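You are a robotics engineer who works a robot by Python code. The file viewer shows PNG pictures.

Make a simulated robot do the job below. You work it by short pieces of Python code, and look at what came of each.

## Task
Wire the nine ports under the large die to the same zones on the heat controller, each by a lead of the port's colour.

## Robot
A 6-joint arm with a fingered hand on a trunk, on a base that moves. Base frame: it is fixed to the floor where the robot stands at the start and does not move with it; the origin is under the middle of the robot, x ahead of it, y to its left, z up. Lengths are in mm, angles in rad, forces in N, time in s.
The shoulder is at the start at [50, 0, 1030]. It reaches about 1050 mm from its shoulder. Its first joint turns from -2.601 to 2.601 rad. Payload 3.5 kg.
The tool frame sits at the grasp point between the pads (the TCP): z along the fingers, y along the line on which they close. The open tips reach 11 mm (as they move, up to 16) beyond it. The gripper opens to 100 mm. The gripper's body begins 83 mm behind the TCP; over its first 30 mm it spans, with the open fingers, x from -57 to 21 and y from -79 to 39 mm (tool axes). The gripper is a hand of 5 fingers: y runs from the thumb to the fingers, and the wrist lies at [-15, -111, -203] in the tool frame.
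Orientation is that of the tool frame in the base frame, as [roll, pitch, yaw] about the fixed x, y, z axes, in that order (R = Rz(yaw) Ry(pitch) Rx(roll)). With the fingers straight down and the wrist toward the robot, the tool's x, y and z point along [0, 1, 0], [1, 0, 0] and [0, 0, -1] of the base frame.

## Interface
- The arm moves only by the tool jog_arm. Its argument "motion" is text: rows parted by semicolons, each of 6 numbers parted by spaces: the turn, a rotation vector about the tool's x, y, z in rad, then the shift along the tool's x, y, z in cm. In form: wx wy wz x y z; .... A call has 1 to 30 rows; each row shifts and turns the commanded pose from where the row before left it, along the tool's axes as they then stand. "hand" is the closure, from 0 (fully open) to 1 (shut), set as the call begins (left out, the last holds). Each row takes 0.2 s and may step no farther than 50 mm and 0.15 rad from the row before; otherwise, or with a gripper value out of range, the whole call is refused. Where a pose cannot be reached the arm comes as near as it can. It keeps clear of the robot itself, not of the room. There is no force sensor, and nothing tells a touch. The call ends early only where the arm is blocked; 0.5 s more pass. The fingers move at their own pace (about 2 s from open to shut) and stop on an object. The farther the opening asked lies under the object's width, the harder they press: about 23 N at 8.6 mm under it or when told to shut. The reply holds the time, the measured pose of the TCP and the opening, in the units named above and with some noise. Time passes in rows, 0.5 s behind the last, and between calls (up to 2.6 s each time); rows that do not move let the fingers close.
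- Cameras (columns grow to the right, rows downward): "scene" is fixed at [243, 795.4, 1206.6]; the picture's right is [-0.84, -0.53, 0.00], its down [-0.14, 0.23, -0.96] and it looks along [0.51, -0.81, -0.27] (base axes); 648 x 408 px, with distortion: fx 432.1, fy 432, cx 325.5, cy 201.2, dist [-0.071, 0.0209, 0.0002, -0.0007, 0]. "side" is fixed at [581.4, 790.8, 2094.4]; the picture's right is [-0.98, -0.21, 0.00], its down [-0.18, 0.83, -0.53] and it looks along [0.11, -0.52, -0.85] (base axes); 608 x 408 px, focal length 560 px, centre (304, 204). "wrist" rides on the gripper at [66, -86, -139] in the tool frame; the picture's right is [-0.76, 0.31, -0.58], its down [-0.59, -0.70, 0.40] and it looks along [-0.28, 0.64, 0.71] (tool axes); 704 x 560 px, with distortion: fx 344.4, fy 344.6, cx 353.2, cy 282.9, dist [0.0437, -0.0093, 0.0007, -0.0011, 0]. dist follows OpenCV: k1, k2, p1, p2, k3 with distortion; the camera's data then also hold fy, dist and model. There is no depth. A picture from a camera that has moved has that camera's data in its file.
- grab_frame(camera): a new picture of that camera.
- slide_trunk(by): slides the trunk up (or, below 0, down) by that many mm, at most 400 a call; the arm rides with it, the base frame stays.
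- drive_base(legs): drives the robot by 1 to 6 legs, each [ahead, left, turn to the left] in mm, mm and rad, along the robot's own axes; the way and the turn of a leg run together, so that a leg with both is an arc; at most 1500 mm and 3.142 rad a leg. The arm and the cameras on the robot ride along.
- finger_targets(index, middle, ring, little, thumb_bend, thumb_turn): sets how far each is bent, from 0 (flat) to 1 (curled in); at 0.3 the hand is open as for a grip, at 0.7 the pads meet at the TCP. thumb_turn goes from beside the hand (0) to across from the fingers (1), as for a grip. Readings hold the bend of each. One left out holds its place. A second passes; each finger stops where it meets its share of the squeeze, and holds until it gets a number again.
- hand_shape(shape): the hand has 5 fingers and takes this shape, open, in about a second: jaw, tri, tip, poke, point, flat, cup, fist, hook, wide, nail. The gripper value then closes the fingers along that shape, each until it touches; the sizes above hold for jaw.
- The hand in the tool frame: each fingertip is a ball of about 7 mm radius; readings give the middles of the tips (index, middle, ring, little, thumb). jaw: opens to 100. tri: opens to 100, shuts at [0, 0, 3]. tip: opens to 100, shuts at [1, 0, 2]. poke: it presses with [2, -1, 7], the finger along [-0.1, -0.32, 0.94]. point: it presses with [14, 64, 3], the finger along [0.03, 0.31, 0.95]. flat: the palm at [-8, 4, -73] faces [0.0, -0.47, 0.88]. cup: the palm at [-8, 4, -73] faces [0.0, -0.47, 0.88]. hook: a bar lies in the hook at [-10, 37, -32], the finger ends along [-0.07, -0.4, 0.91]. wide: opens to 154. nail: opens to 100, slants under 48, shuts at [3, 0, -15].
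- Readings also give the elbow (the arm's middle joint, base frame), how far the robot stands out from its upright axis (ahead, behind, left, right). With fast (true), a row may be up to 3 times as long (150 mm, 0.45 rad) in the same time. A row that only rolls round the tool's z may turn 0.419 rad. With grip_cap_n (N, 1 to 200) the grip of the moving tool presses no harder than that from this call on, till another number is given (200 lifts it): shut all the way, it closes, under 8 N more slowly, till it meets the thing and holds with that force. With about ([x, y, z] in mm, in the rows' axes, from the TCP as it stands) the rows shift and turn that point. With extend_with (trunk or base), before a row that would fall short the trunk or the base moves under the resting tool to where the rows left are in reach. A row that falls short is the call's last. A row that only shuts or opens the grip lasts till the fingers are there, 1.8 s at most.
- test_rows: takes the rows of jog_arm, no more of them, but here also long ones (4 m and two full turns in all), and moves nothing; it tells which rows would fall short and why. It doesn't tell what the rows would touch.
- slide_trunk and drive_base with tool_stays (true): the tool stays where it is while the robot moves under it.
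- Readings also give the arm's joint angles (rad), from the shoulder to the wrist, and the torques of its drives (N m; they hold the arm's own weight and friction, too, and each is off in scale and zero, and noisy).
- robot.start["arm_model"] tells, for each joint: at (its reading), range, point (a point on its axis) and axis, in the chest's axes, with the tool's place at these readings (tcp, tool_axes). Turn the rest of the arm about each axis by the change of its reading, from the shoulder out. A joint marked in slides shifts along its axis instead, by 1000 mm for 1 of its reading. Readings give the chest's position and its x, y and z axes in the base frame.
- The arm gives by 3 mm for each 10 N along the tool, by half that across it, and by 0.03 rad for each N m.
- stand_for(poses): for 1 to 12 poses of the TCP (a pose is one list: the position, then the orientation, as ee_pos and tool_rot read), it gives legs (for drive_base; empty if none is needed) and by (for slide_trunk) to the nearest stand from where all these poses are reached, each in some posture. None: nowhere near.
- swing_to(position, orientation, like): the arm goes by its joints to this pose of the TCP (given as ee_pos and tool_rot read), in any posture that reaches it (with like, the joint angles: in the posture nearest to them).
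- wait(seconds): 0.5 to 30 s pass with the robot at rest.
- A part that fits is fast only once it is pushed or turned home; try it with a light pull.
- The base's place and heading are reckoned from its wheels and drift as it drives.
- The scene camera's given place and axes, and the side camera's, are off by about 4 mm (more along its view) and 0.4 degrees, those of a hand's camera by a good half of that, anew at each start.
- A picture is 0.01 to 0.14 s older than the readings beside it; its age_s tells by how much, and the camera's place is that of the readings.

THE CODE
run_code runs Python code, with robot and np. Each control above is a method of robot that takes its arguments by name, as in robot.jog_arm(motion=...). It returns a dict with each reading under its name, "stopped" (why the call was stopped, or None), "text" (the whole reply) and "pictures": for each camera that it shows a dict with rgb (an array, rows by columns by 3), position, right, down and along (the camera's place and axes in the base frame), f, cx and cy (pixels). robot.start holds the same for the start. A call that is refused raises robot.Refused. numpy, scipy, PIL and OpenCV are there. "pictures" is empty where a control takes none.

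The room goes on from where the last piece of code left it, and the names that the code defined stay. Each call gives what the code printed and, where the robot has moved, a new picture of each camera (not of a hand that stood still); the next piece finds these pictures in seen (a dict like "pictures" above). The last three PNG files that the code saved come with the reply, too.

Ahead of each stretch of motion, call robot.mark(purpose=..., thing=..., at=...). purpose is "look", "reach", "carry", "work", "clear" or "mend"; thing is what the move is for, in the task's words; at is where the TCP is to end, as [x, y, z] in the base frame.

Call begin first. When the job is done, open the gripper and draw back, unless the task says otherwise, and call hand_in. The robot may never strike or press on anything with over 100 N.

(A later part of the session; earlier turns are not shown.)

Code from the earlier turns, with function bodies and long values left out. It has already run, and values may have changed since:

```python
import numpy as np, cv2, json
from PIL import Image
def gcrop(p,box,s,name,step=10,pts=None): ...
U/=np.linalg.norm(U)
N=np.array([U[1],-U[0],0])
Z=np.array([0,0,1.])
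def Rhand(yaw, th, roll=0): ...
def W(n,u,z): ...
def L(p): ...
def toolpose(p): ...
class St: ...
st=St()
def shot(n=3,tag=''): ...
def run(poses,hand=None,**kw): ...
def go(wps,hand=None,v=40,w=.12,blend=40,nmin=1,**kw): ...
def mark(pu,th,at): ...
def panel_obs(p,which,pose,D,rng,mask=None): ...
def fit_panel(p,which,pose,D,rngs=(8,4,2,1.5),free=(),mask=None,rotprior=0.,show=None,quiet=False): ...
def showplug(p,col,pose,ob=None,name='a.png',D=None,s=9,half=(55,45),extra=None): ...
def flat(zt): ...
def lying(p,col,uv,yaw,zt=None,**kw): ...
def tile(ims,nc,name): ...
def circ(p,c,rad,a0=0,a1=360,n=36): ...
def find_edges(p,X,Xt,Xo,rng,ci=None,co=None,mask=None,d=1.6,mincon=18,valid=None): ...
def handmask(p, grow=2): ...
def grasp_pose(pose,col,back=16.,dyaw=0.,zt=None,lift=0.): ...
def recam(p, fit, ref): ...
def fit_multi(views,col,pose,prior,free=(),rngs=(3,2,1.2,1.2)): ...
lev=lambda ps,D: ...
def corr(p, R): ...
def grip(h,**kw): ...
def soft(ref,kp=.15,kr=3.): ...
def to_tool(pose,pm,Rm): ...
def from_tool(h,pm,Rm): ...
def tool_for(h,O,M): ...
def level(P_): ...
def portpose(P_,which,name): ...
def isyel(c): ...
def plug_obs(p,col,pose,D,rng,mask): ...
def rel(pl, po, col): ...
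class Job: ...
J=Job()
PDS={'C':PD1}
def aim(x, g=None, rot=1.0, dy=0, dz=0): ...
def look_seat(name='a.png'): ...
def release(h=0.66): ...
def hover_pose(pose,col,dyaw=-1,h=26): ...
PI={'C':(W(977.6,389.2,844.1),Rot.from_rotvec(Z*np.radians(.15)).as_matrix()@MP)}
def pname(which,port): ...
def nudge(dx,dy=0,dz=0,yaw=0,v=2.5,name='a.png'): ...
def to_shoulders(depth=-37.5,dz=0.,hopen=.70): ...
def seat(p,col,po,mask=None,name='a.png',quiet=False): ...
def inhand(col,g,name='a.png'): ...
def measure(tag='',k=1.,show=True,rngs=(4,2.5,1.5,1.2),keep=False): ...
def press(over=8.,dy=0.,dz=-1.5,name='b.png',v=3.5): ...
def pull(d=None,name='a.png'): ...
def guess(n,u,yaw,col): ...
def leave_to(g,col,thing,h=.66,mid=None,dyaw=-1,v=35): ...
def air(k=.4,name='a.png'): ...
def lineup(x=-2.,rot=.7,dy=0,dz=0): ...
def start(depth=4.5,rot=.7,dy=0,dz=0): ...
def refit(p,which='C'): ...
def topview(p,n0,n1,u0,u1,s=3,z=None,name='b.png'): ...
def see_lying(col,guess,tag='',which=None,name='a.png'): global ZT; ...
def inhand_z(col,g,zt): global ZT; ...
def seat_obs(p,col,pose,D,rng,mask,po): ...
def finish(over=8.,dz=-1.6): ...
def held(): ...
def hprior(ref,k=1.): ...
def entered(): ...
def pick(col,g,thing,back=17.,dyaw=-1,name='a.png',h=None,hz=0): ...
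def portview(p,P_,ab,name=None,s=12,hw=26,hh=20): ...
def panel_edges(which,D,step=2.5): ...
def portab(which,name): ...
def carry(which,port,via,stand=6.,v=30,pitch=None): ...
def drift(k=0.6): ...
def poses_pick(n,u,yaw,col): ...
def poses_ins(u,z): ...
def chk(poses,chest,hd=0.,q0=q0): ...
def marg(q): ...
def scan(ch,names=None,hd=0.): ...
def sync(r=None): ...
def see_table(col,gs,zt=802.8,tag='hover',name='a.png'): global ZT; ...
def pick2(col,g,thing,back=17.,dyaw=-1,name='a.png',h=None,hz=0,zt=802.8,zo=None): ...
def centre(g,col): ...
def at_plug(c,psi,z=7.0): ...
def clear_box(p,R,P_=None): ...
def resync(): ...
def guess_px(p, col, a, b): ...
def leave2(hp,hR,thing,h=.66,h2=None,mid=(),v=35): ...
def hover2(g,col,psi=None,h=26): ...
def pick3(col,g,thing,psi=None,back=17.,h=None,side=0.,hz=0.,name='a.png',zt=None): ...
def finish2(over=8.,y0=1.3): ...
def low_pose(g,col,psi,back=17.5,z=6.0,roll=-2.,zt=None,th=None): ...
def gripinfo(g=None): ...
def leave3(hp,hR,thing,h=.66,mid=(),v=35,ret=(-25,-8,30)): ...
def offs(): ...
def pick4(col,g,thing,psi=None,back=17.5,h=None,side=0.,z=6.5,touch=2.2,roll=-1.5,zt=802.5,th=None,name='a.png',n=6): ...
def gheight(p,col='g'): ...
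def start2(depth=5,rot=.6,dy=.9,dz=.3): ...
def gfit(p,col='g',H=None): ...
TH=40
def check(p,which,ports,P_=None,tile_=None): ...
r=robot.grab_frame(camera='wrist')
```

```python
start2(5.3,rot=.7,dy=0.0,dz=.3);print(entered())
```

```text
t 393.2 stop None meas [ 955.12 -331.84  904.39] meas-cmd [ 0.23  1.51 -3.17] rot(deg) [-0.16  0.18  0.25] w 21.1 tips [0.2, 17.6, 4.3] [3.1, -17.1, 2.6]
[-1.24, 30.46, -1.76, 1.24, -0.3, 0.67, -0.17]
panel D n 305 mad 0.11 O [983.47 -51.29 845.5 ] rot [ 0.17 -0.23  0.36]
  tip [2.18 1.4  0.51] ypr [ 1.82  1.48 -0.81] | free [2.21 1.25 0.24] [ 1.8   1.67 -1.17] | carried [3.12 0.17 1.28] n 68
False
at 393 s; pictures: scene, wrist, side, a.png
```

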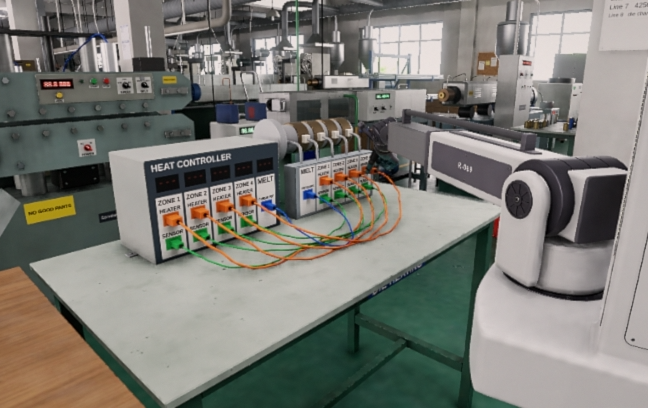

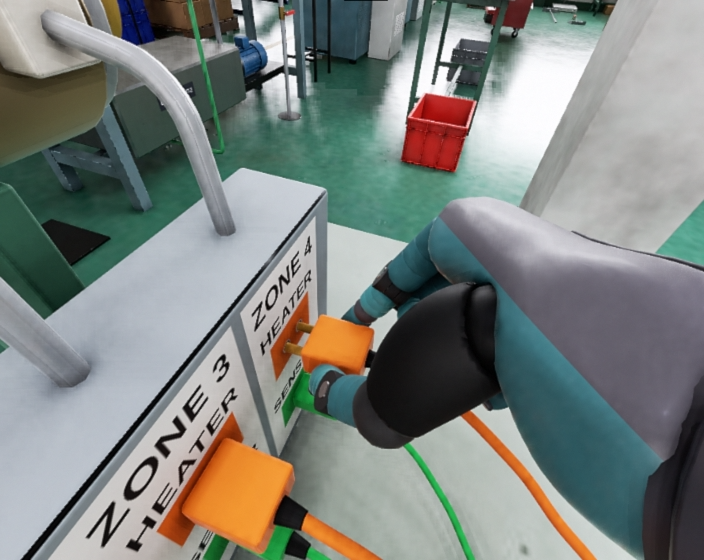

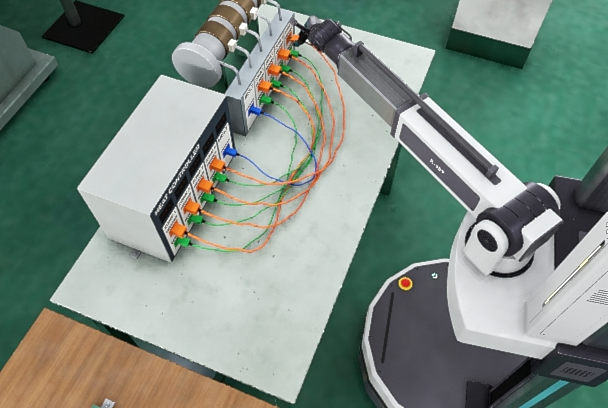

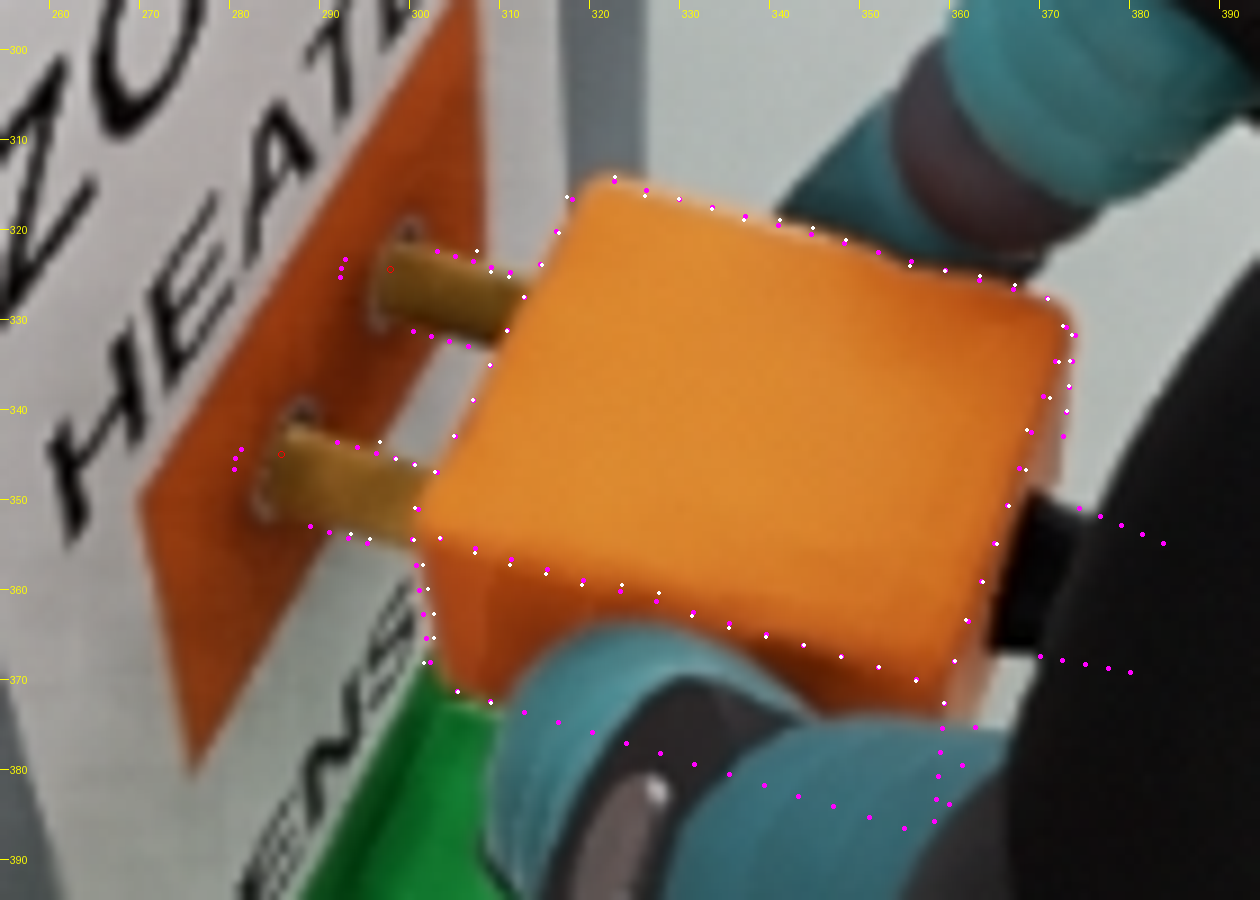

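```python
a,R=aim(2.4,rot=.4,dy=0.3,dz=.1);b,_=aim(4.4,rot=.4,dy=-.1,dz=0)
mark('work',J.name,b+st.pm-st.p)
run([(a,R),(b,R)]);print(st.r['joint torques']);measure();print(entered())
```

```text
t 394.1 stop None meas [ 955.84 -332.83  903.27] meas-cmd [-1.26  1.59 -3.45] rot(deg) [0.4  0.13 0.05] w 18.8 tips [7.9, 18.3, 4.2] [2.3, -16.7, 3.2]
[-2.08, 31.63, -1.62, 3.67, 0.01, 1.2, -0.12]
panel D n 286 mad 0.09 O [981.67 -50.71 845.67] rot [ 0.11 -0.17  0.52]
  tip [5.03 0.44 0.17] ypr [ 6.72 -0.1  -1.45] | free [5.12 0.17 0.07] [ 6.62 -0.28 -2.48] | carried [ 4.91 -2.53  0.32] n 67
True
at 394 s; pictures: scene, wrist, side, a.png
```

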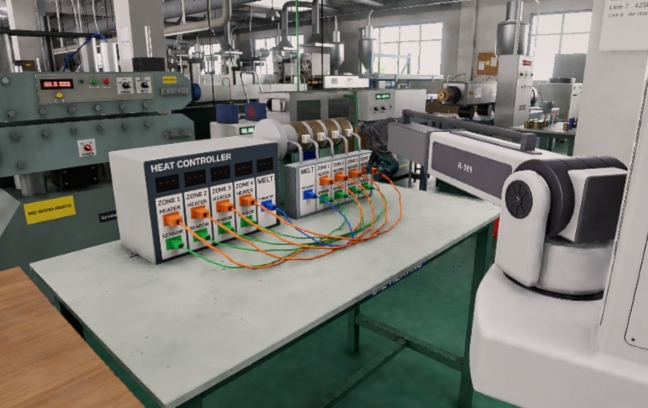

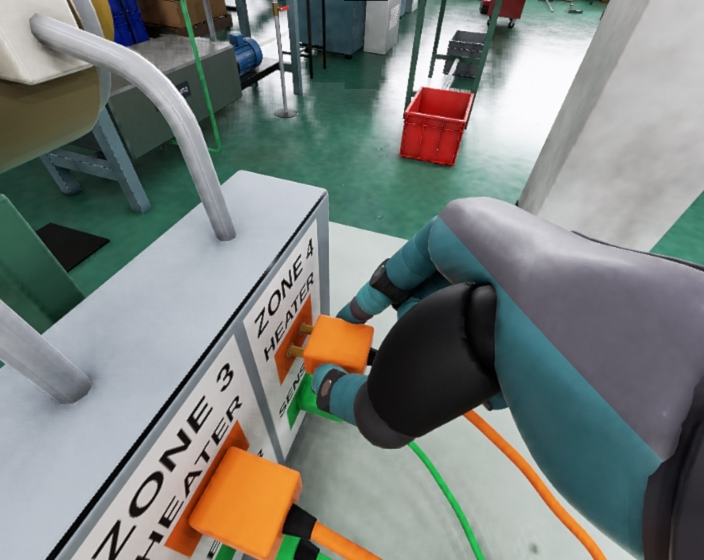

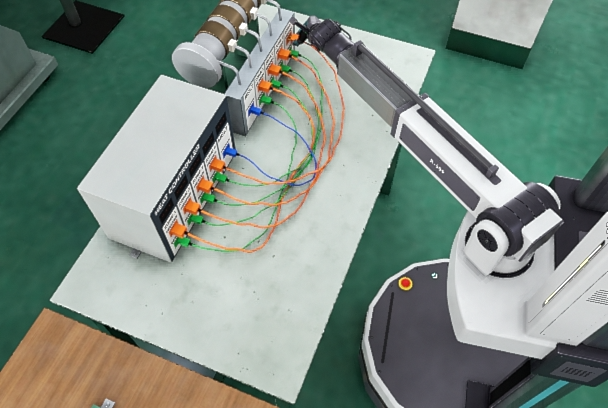

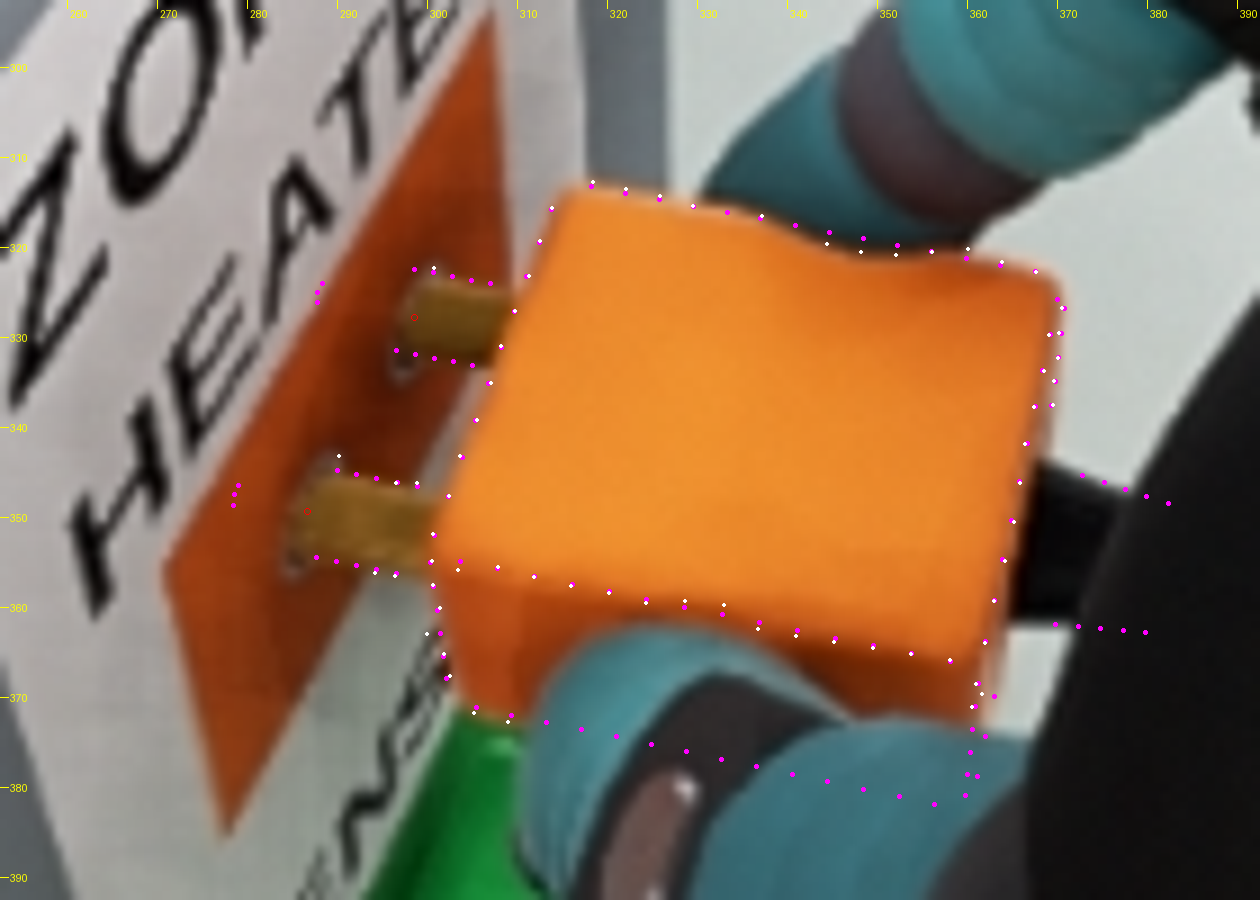

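```python
print(st.r['text'][:1200])
M=J.po[1];tp=st.p+M@np.array([2.0,3.2,0]);mark('work',J.name,st.pm+M@np.array([2,3,0]))
J.H=to_tool(J.g,*toolpose(J.img))
run([(st.p+M@np.array([.2,2.0,0]),st.R),(tp,st.R)]);print(st.r['joint torques']);measure();print(entered())
```

```text
time_s: 394.1
ee_pos: [881.3, -495.1, 902.4]
tool_rot: [3.099, -0.62, -0.139]
width: 18.8
shape: tip
bend: [0.6, 1.0, 1.0, 1.0, 0.63, 1.0]
fingertips: [[7.9, 18.3, 4.2], [-7.5, -15.4, -48.4], [-23.0, -18.9, -56.4], [-31.9, -17.2, -63.4], [2.3, -16.7, 3.2]]
joint angles: [0.726, 1.588, 0.0, 0.209, -0.407, -0.773, 1.374]
joint torques: [-2.08, 31.63, -1.62, 3.67, 0.01, 1.2, -0.12]
elbow: [699.4, -288.9, 1051.7]
joints allow a turn about the tool's z of: [1.396, -0.524]
trunk travel left (down, up): [-536.0, 174.0]
robot x, y, heading: [213.8, 102.0, -0.006]
stands out: [692.0, 323.0, 310.0, 625.0]
chest position: [210.9, 100.4, 1043.1]
chest axes: [[1.0, -0.0057, 0.0011], [0.0057, 1.0, 0.0004], [-0.0011, -0.0004, 1.0]]
t 395.3 stop None meas [ 958.32 -329.55  904.05] meas-cmd [-0.75  1.66 -2.68] rot(deg) [0.15 0.14 0.07] w 17.5 tips [-0.1, 16.9, 5.0] [2.9, -17.1, 3.8]
[-1.51, 29.72, -1.2, 1.41, -0.22, 0.75, -0.07]
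panel D n 289 mad 0.09 O [981.97 -50.83 845.75] rot [ 0.21 -0.12  0.34]
  tip [ 5.62 -0.11  0.21] ypr [-4.42  0.91 -0.35] | free [ 6.14 -0.97 -1.03] [-3.98 -0.11 -0.39] | carried [7.89 4.46 1.1 ] n 59
True
at 395 s; pictures: scene, wrist, side, a.png
```

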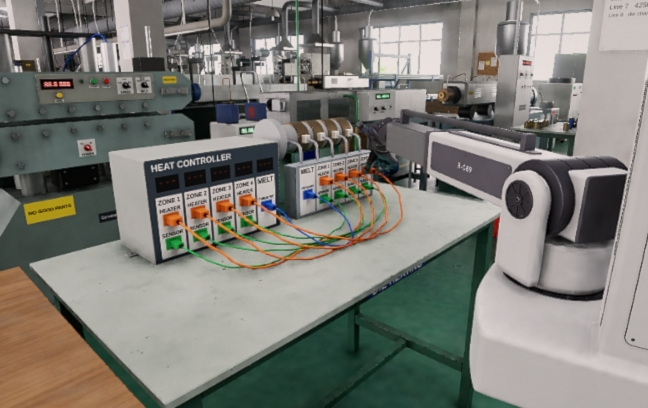

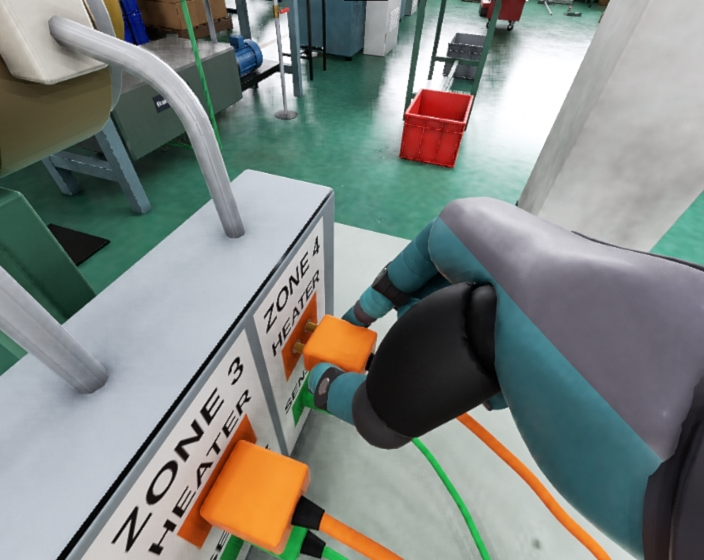

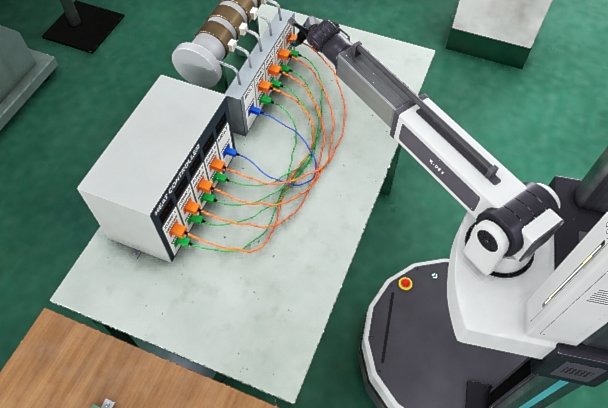

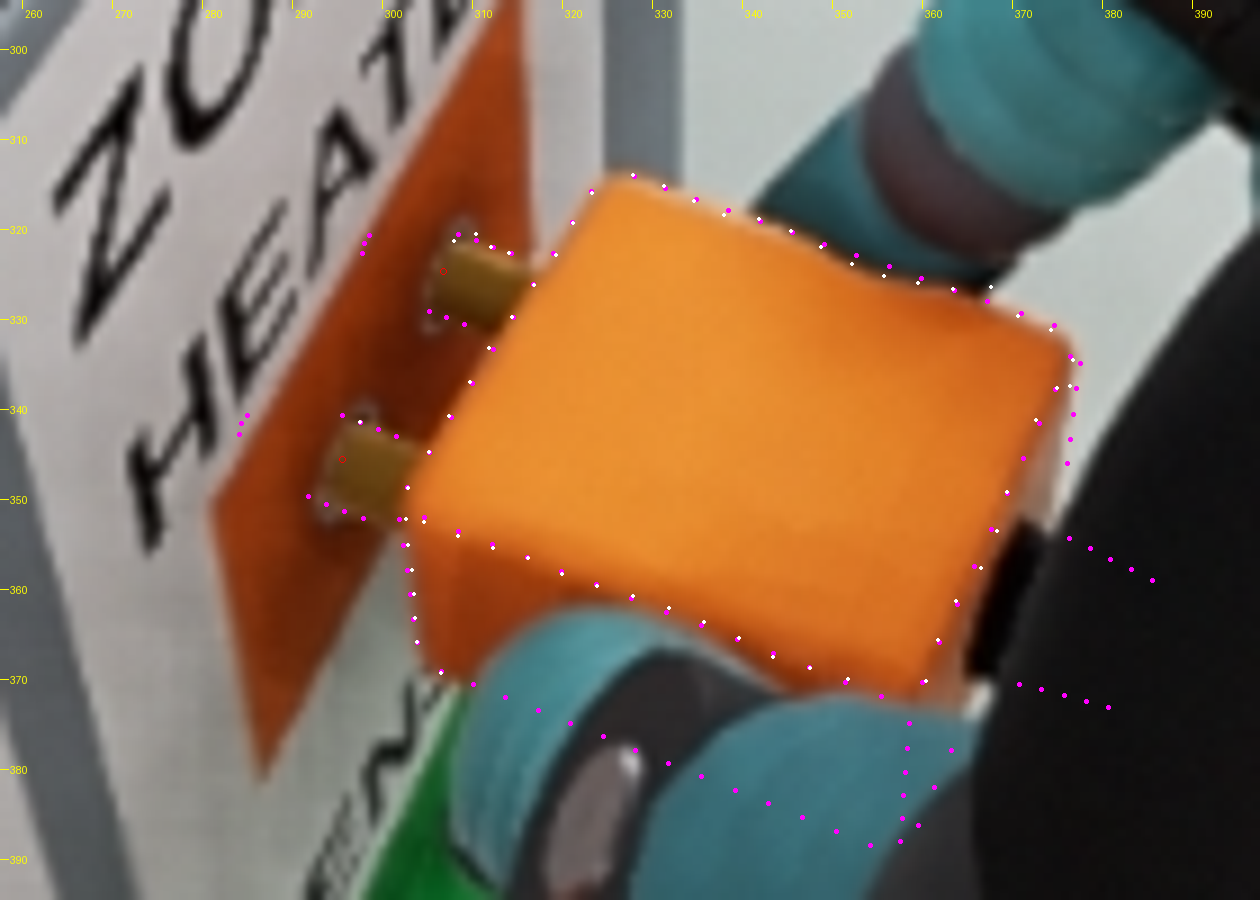

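```python
J.H=to_tool(J.g,*toolpose(J.img))
gap=press(8.,dy=.4,dz=-.7)
if gap<0.4:
    J.bias=(2.0,-.7); pull(11)
```

```text
t 397.0 stop None meas [ 968.79 -330.26  904.3 ] meas-cmd [-5.86  0.45 -1.76] rot(deg) [ 0.2   0.31 -0.11] w 17.2 tips [0.4, 18.2, 4.4] [0.9, -15.8, 2.8]
  seat gap -0.17 yz [ 0.11 -0.07] ypr [-0.39 -0.49 -0.02] score 35
  hand depth -15.36 torques [-8.14, 31.07, -2.07, 13.94, 1.22, 2.21, 0.2]
t 398.0 stop None meas [ 965.38 -330.97  902.75] meas-cmd [ 1.72  0.81 -3.98] rot(deg) [0.04 0.09 0.33] w 17.1 tips [0.4, 18.2, 4.4] [3.7, -17.4, 3.4]
  seat gap 0.03 yz [ 0.18 -0.13] ypr [-1.21 -1.37  0.12] score 46
  hand depth -18.51 torques [-1.64, 27.39, -2.2, -4.88, -0.09, 0.08, -0.16]
at 398 s; pictures: scene, wrist, side, b.png, a.png
```

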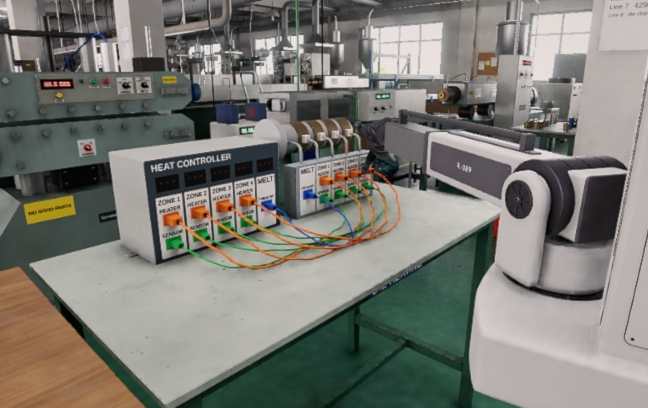

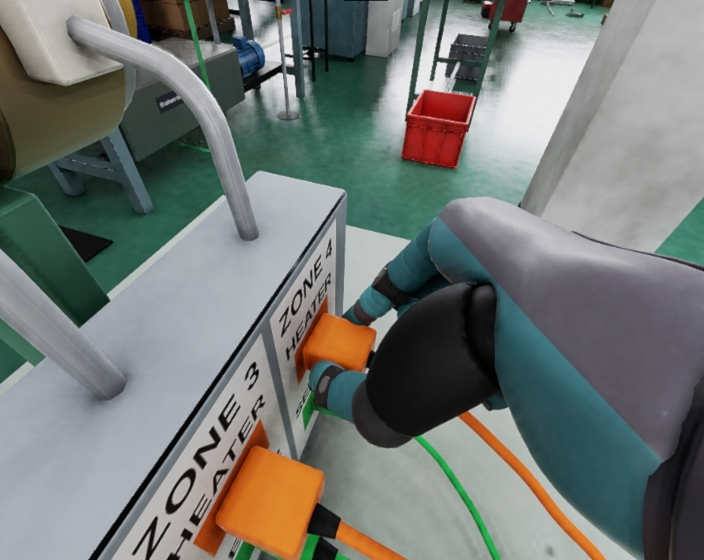

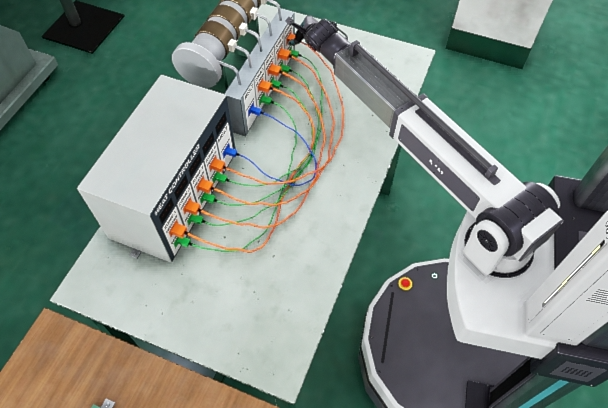

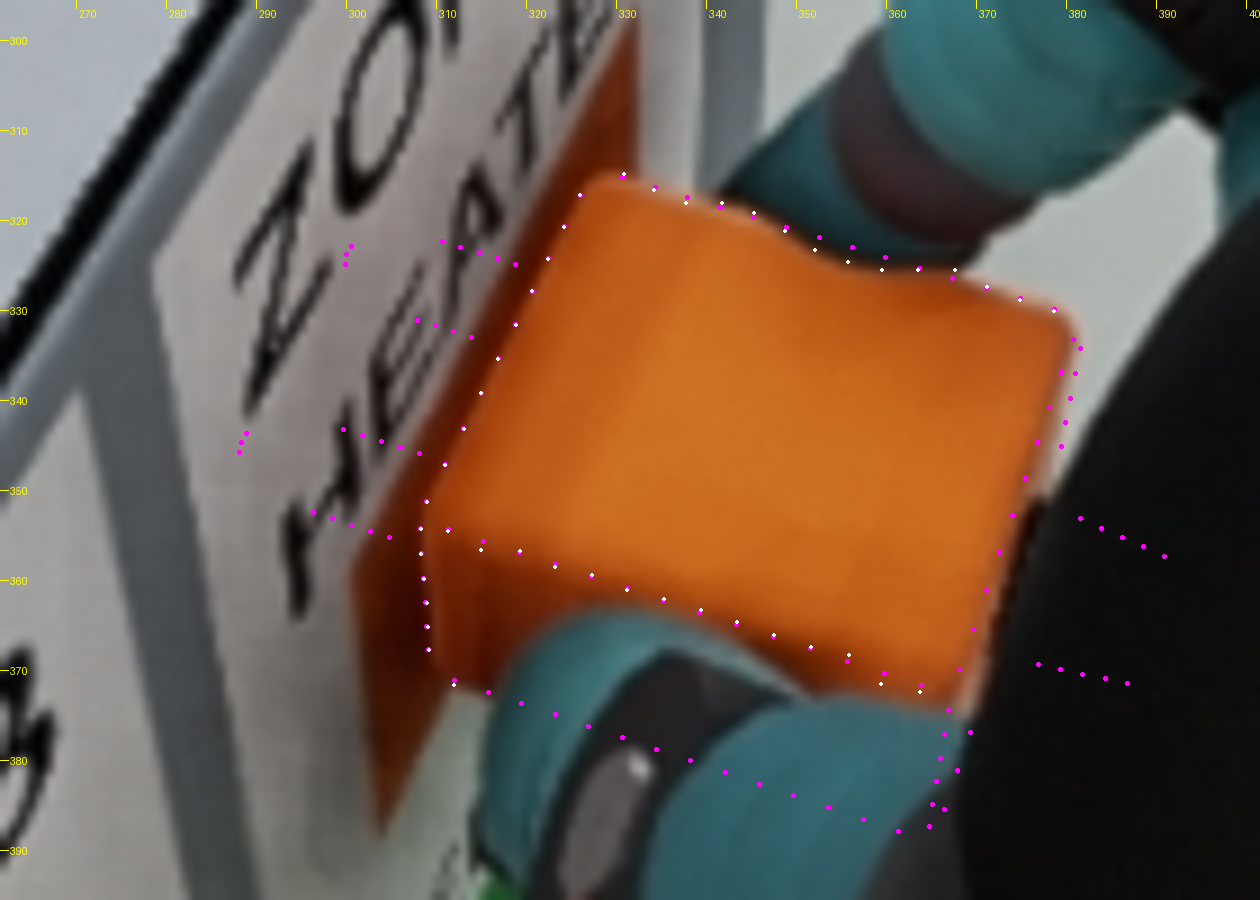

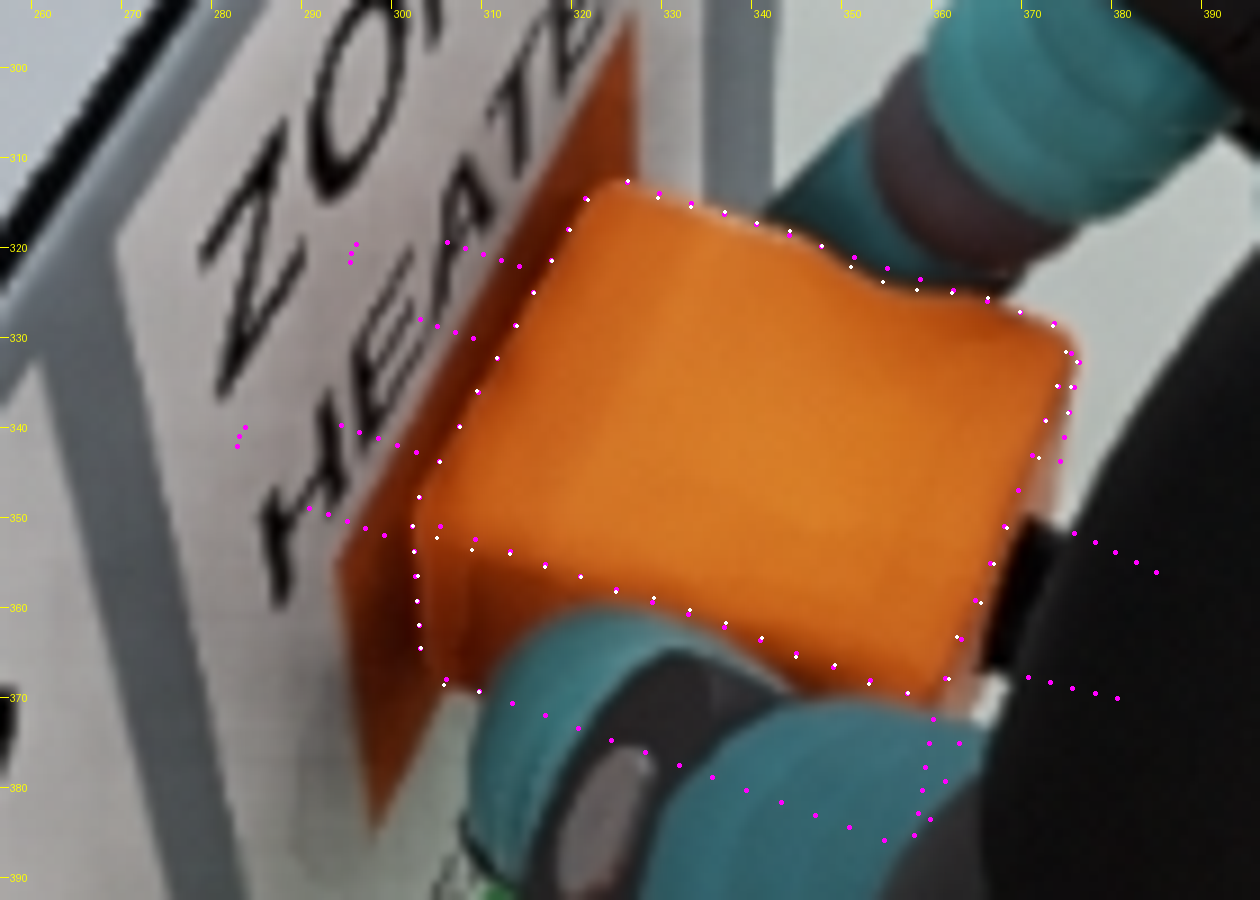

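```python
M=J.po[1];mark('work','light pull on the '+J.name,st.pm-M[:,0]*1.5)
go([(st.p+M@np.array([-1.3,-1.0,.4]),st.R)],v=2.5);look_seat('a.png')
```

```text
t 398.3 stop None meas [ 965.79 -331.78  902.87] meas-cmd [ 3.43  1.01 -4.26] rot(deg) [-0.01  0.04  0.31] w 17.0 tips [1.0, 18.1, 4.5] [3.6, -16.2, 2.4]
  seat gap 0.11 yz [ 0.19 -0.13] ypr [-1.58 -1.44  0.2 ] score 46
  hand depth -18.94 torques [0.82, 28.14, -1.72, -6.41, -0.37, -0.25, -0.2]
at 398 s; pictures: scene, wrist, side, a.png
```

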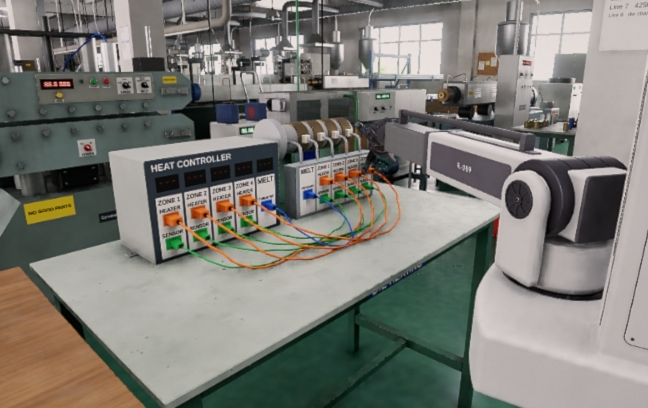

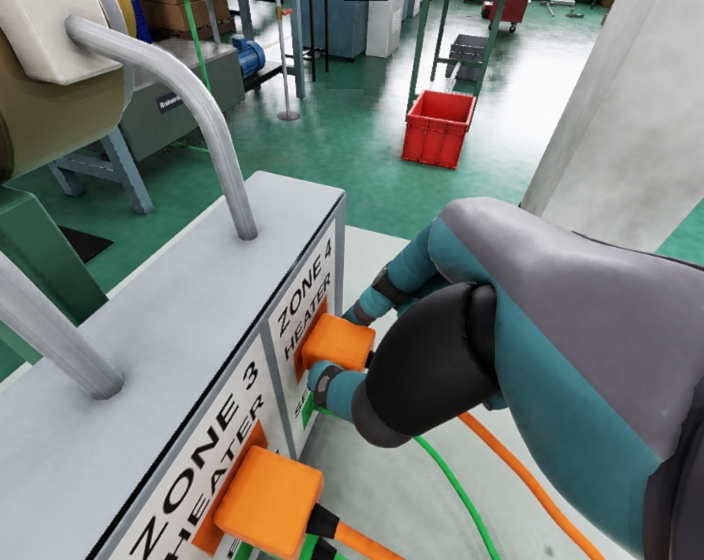

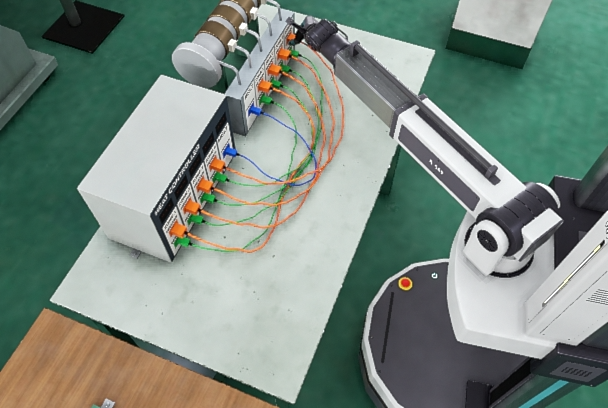

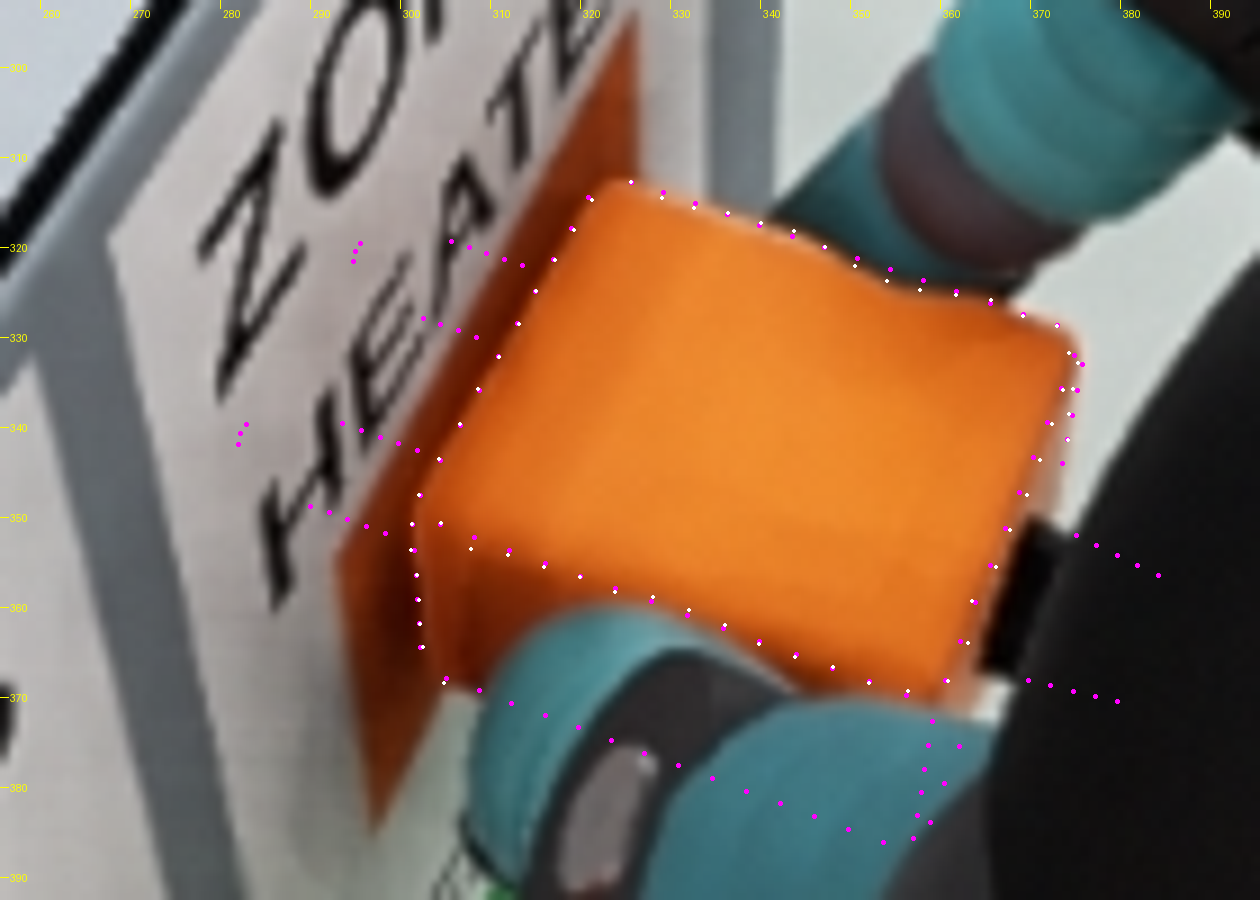

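```python
release(.62)
p=shot(1,'released');check(p,'D',['H4','H3'],tile_='c.png')
```

```text
t 400.0 stop None meas [ 963.32 -331.64  901.35] meas-cmd [ 0.97  1.14 -5.77] rot(deg) [0.2  0.18 0.11] w 39.2 tips [-0.1, 25.1, 3.8] [0.1, -28.1, 2.6]
H4  seat gap 0.42 yz [ 0.11 -0.05] ypr [-0.57 -2.28 -0.14] score 18
H3  seat gap 0.44 yz [ 0.28 -0.22] ypr [-1.11 -2.57 -1.85] score 39
at 400 s; pictures: scene, wrist, side, c.png
```

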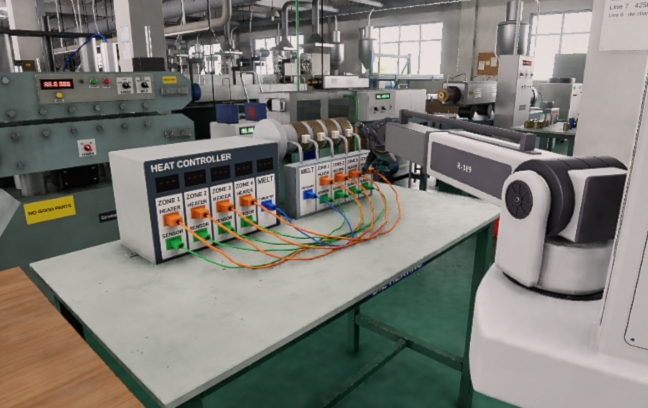

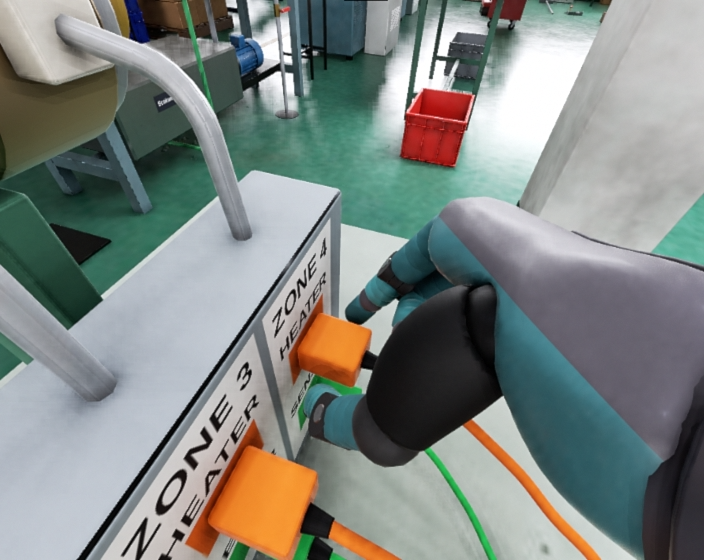

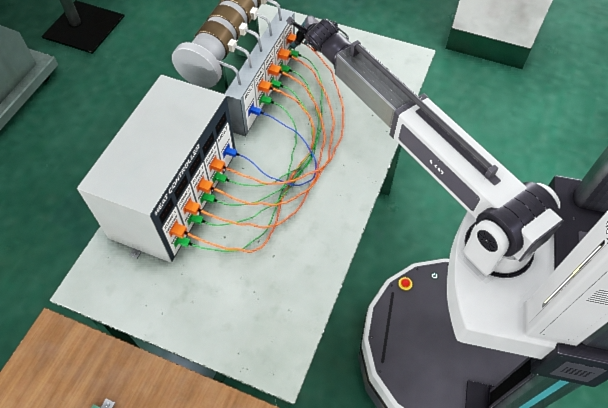

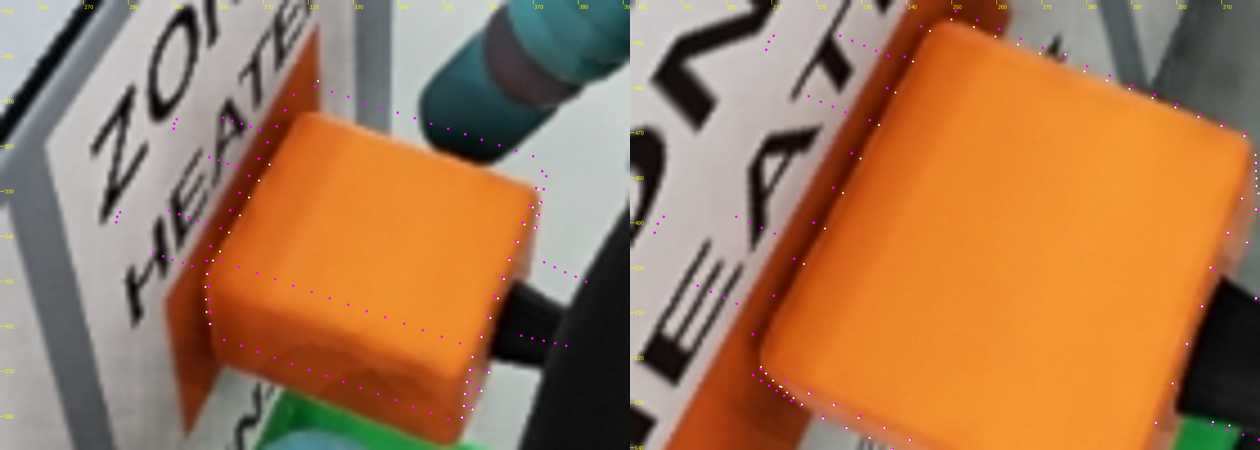

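```python
for k in range(3):
    p=shot(1,'released');m=handmask(p)
    P_,ob=fit_panel(p,'D',PI['D'],PDS['D'],rngs=(10,8,6,4,3,2,1.5),mask=m)
    check(p,'D',['H4','H3'],P_=P_,tile_='c.png')
```

```text
panel D n 244 mad 0.10 O [981.85 -51.49 849.92] rot [0.49 0.2  0.46]
H4  seat gap 0.45 yz [ 0.12 -0.06] ypr [-0.63 -2.38 -0.1 ] score 18
H3  seat gap 0.41 yz [ 0.24 -0.22] ypr [-1.17 -2.54 -1.67] score 38
panel D n 241 mad 0.10 O [981.57 -51.38 850.23] rot [0.59 0.29 0.5 ]
H4  seat gap 0.48 yz [ 0.12 -0.07] ypr [-0.74 -2.49 -0.05] score 18
H3  seat gap 0.37 yz [ 0.3  -0.26] ypr [-1.04 -2.76 -2.04] score 38
panel D n 237 mad 0.09 O [981.78 -51.46 850.01] rot [0.52 0.22 0.47]
H4  seat gap 0.47 yz [ 0.12 -0.07] ypr [-0.7  -2.44 -0.06] score 18
H3  seat gap 0.34 yz [ 0.22 -0.21] ypr [-1.22 -2.4  -1.64] score 38
at 400 s; pictures: c.png
```

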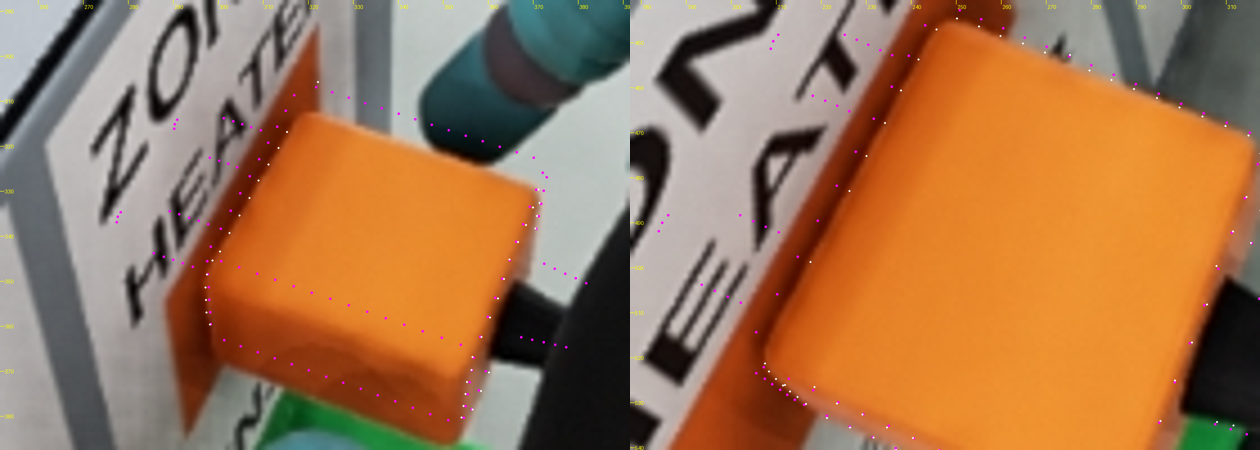

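```python
res=[]
for dz in(-3,-1.5,0,1.5):
  for du in(-2,0,2):
    P0=(PI['D'][0]+dz*Z+du*U,PI['D'][1])
    P_,_=fit_panel(p,'D',P0,PDS['D'],rngs=(3,2,1.5),mask=m,rotprior=300.)
    res.append(P_)
q,nn,good=panel_obs(p,'D',P_,PDS['D'],1.5,m)
ab=panel_edges('D',PDS['D'])[0]
gcrop(p,(150,170,420,560),4,'b.png',step=20,pts=q[good])
print(L(toolpose(p)[0]))
```

```text
panel D n 248 mad 0.09 O [982.9  -51.86 843.72] rot [ 0.17 -0.09  0.31]
panel D n 252 mad 0.09 O [982.89 -51.86 843.72] rot [ 0.17 -0.09  0.31]
panel D n 250 mad 0.09 O [982.9  -51.85 843.72] rot [ 0.17 -0.09  0.31]
panel D n 247 mad 0.09 O [982.91 -51.87 843.69] rot [ 0.17 -0.08  0.31]
panel D n 250 mad 0.10 O [982.9  -51.86 843.71] rot [ 0.17 -0.09  0.31]
panel D n 252 mad 0.09 O [982.89 -51.85 843.72] rot [ 0.17 -0.09  0.31]
panel D n 246 mad 0.08 O [983.03 -52.   843.49] rot [ 0.19 -0.06  0.3 ]
panel D n 253 mad 0.10 O [982.87 -51.84 843.75] rot [ 0.17 -0.08  0.31]
panel D n 253 mad 0.09 O [982.91 -51.86 843.7 ] rot [ 0.17 -0.09  0.3 ]
panel D n 246 mad 0.08 O [983.04 -52.   843.49] rot [ 0.19 -0.06  0.3 ]
panel D n 253 mad 0.10 O [982.88 -51.85 843.73] rot [ 0.17 -0.09  0.31]
panel D n 252 mad 0.09 O [982.89 -51.86 843.72] rot [ 0.17 -0.08  0.31]
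[ 963.32 -331.64  901.35]
at 400 s; pictures: b.png
```

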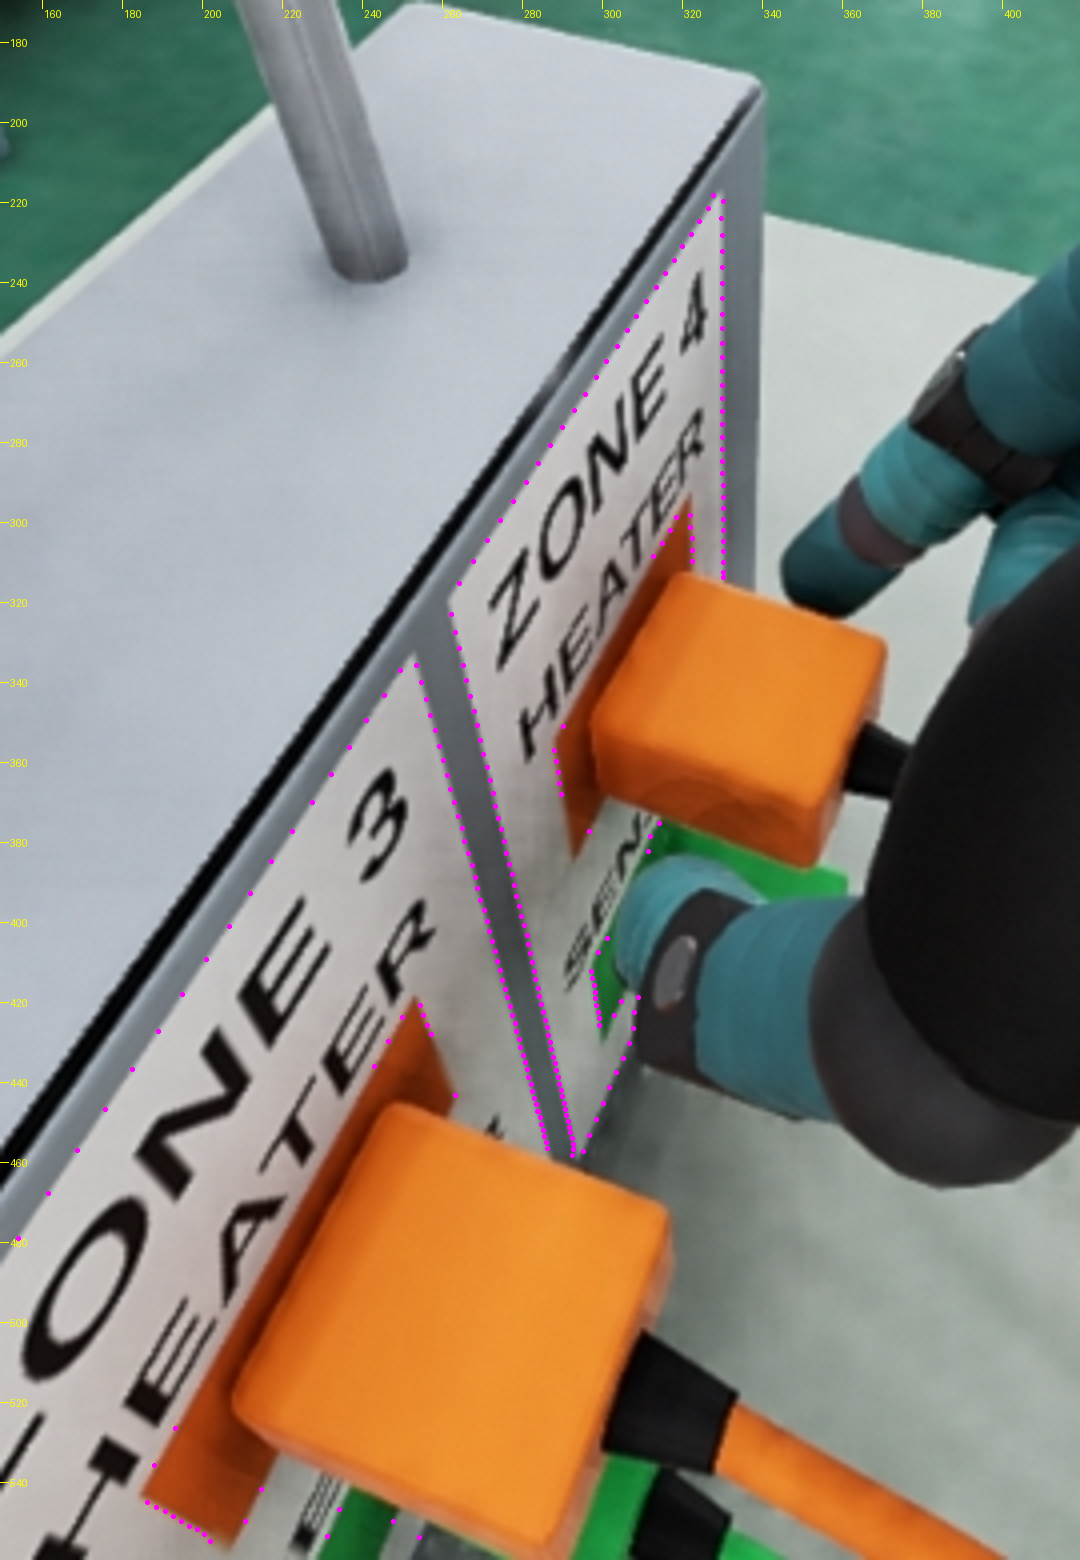

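```python
def check2(p,which,ports,P0,tile_=None,rngs=(3,2,1.5)):
    m=handmask(p);P_,_=fit_panel(p,which,P0,PDS[which],rngs=rngs,mask=m,rotprior=300.);Is=[]
    for k in ports:
        col='b' if k=='M' else {'S':'g','H':'o'}[k[0]];print(k,end='');seat(p,col,portpose(P_,which,k),m,'tmp.png');Is.append(Image.open('tmp.png').copy().resize((630,450)))
    if tile_:
        nc=2 if len(Is)>1 else 1;I=Image.new('RGB',(630*nc,450*((len(Is)+nc-1)//nc)))
        for i,im in enumerate(Is): I.paste(im,(630*(i%nc),450*(i//nc)))
        I.save(tile_)
    import os;os.remove('tmp.png');return P_
for k in range(2):
    p=shot(1,'released');P_=check2(p,'D',['H4','H3'],PI['D'],'c.png')
```

```text
panel D n 257 mad 0.10 O [982.84 -51.84 843.77] rot [ 0.18 -0.08  0.32]
H4  seat gap 0.23 yz [ 0.33 -0.17] ypr [-1.86 -1.11 -0.74] score 61
H3  seat gap -0.08 yz [-0.   -0.11] ypr [-0.2  -0.83  0.6 ] score 65
panel D n 262 mad 0.10 O [982.87 -51.85 843.74] rot [ 0.17 -0.09  0.32]
H4  seat gap 0.24 yz [ 0.34 -0.17] ypr [-1.76 -1.09 -0.33] score 61
H3  seat gap -0.06 yz [-0.   -0.11] ypr [-0.19 -0.81  0.63] score 66
at 400 s; pictures: c.png
```

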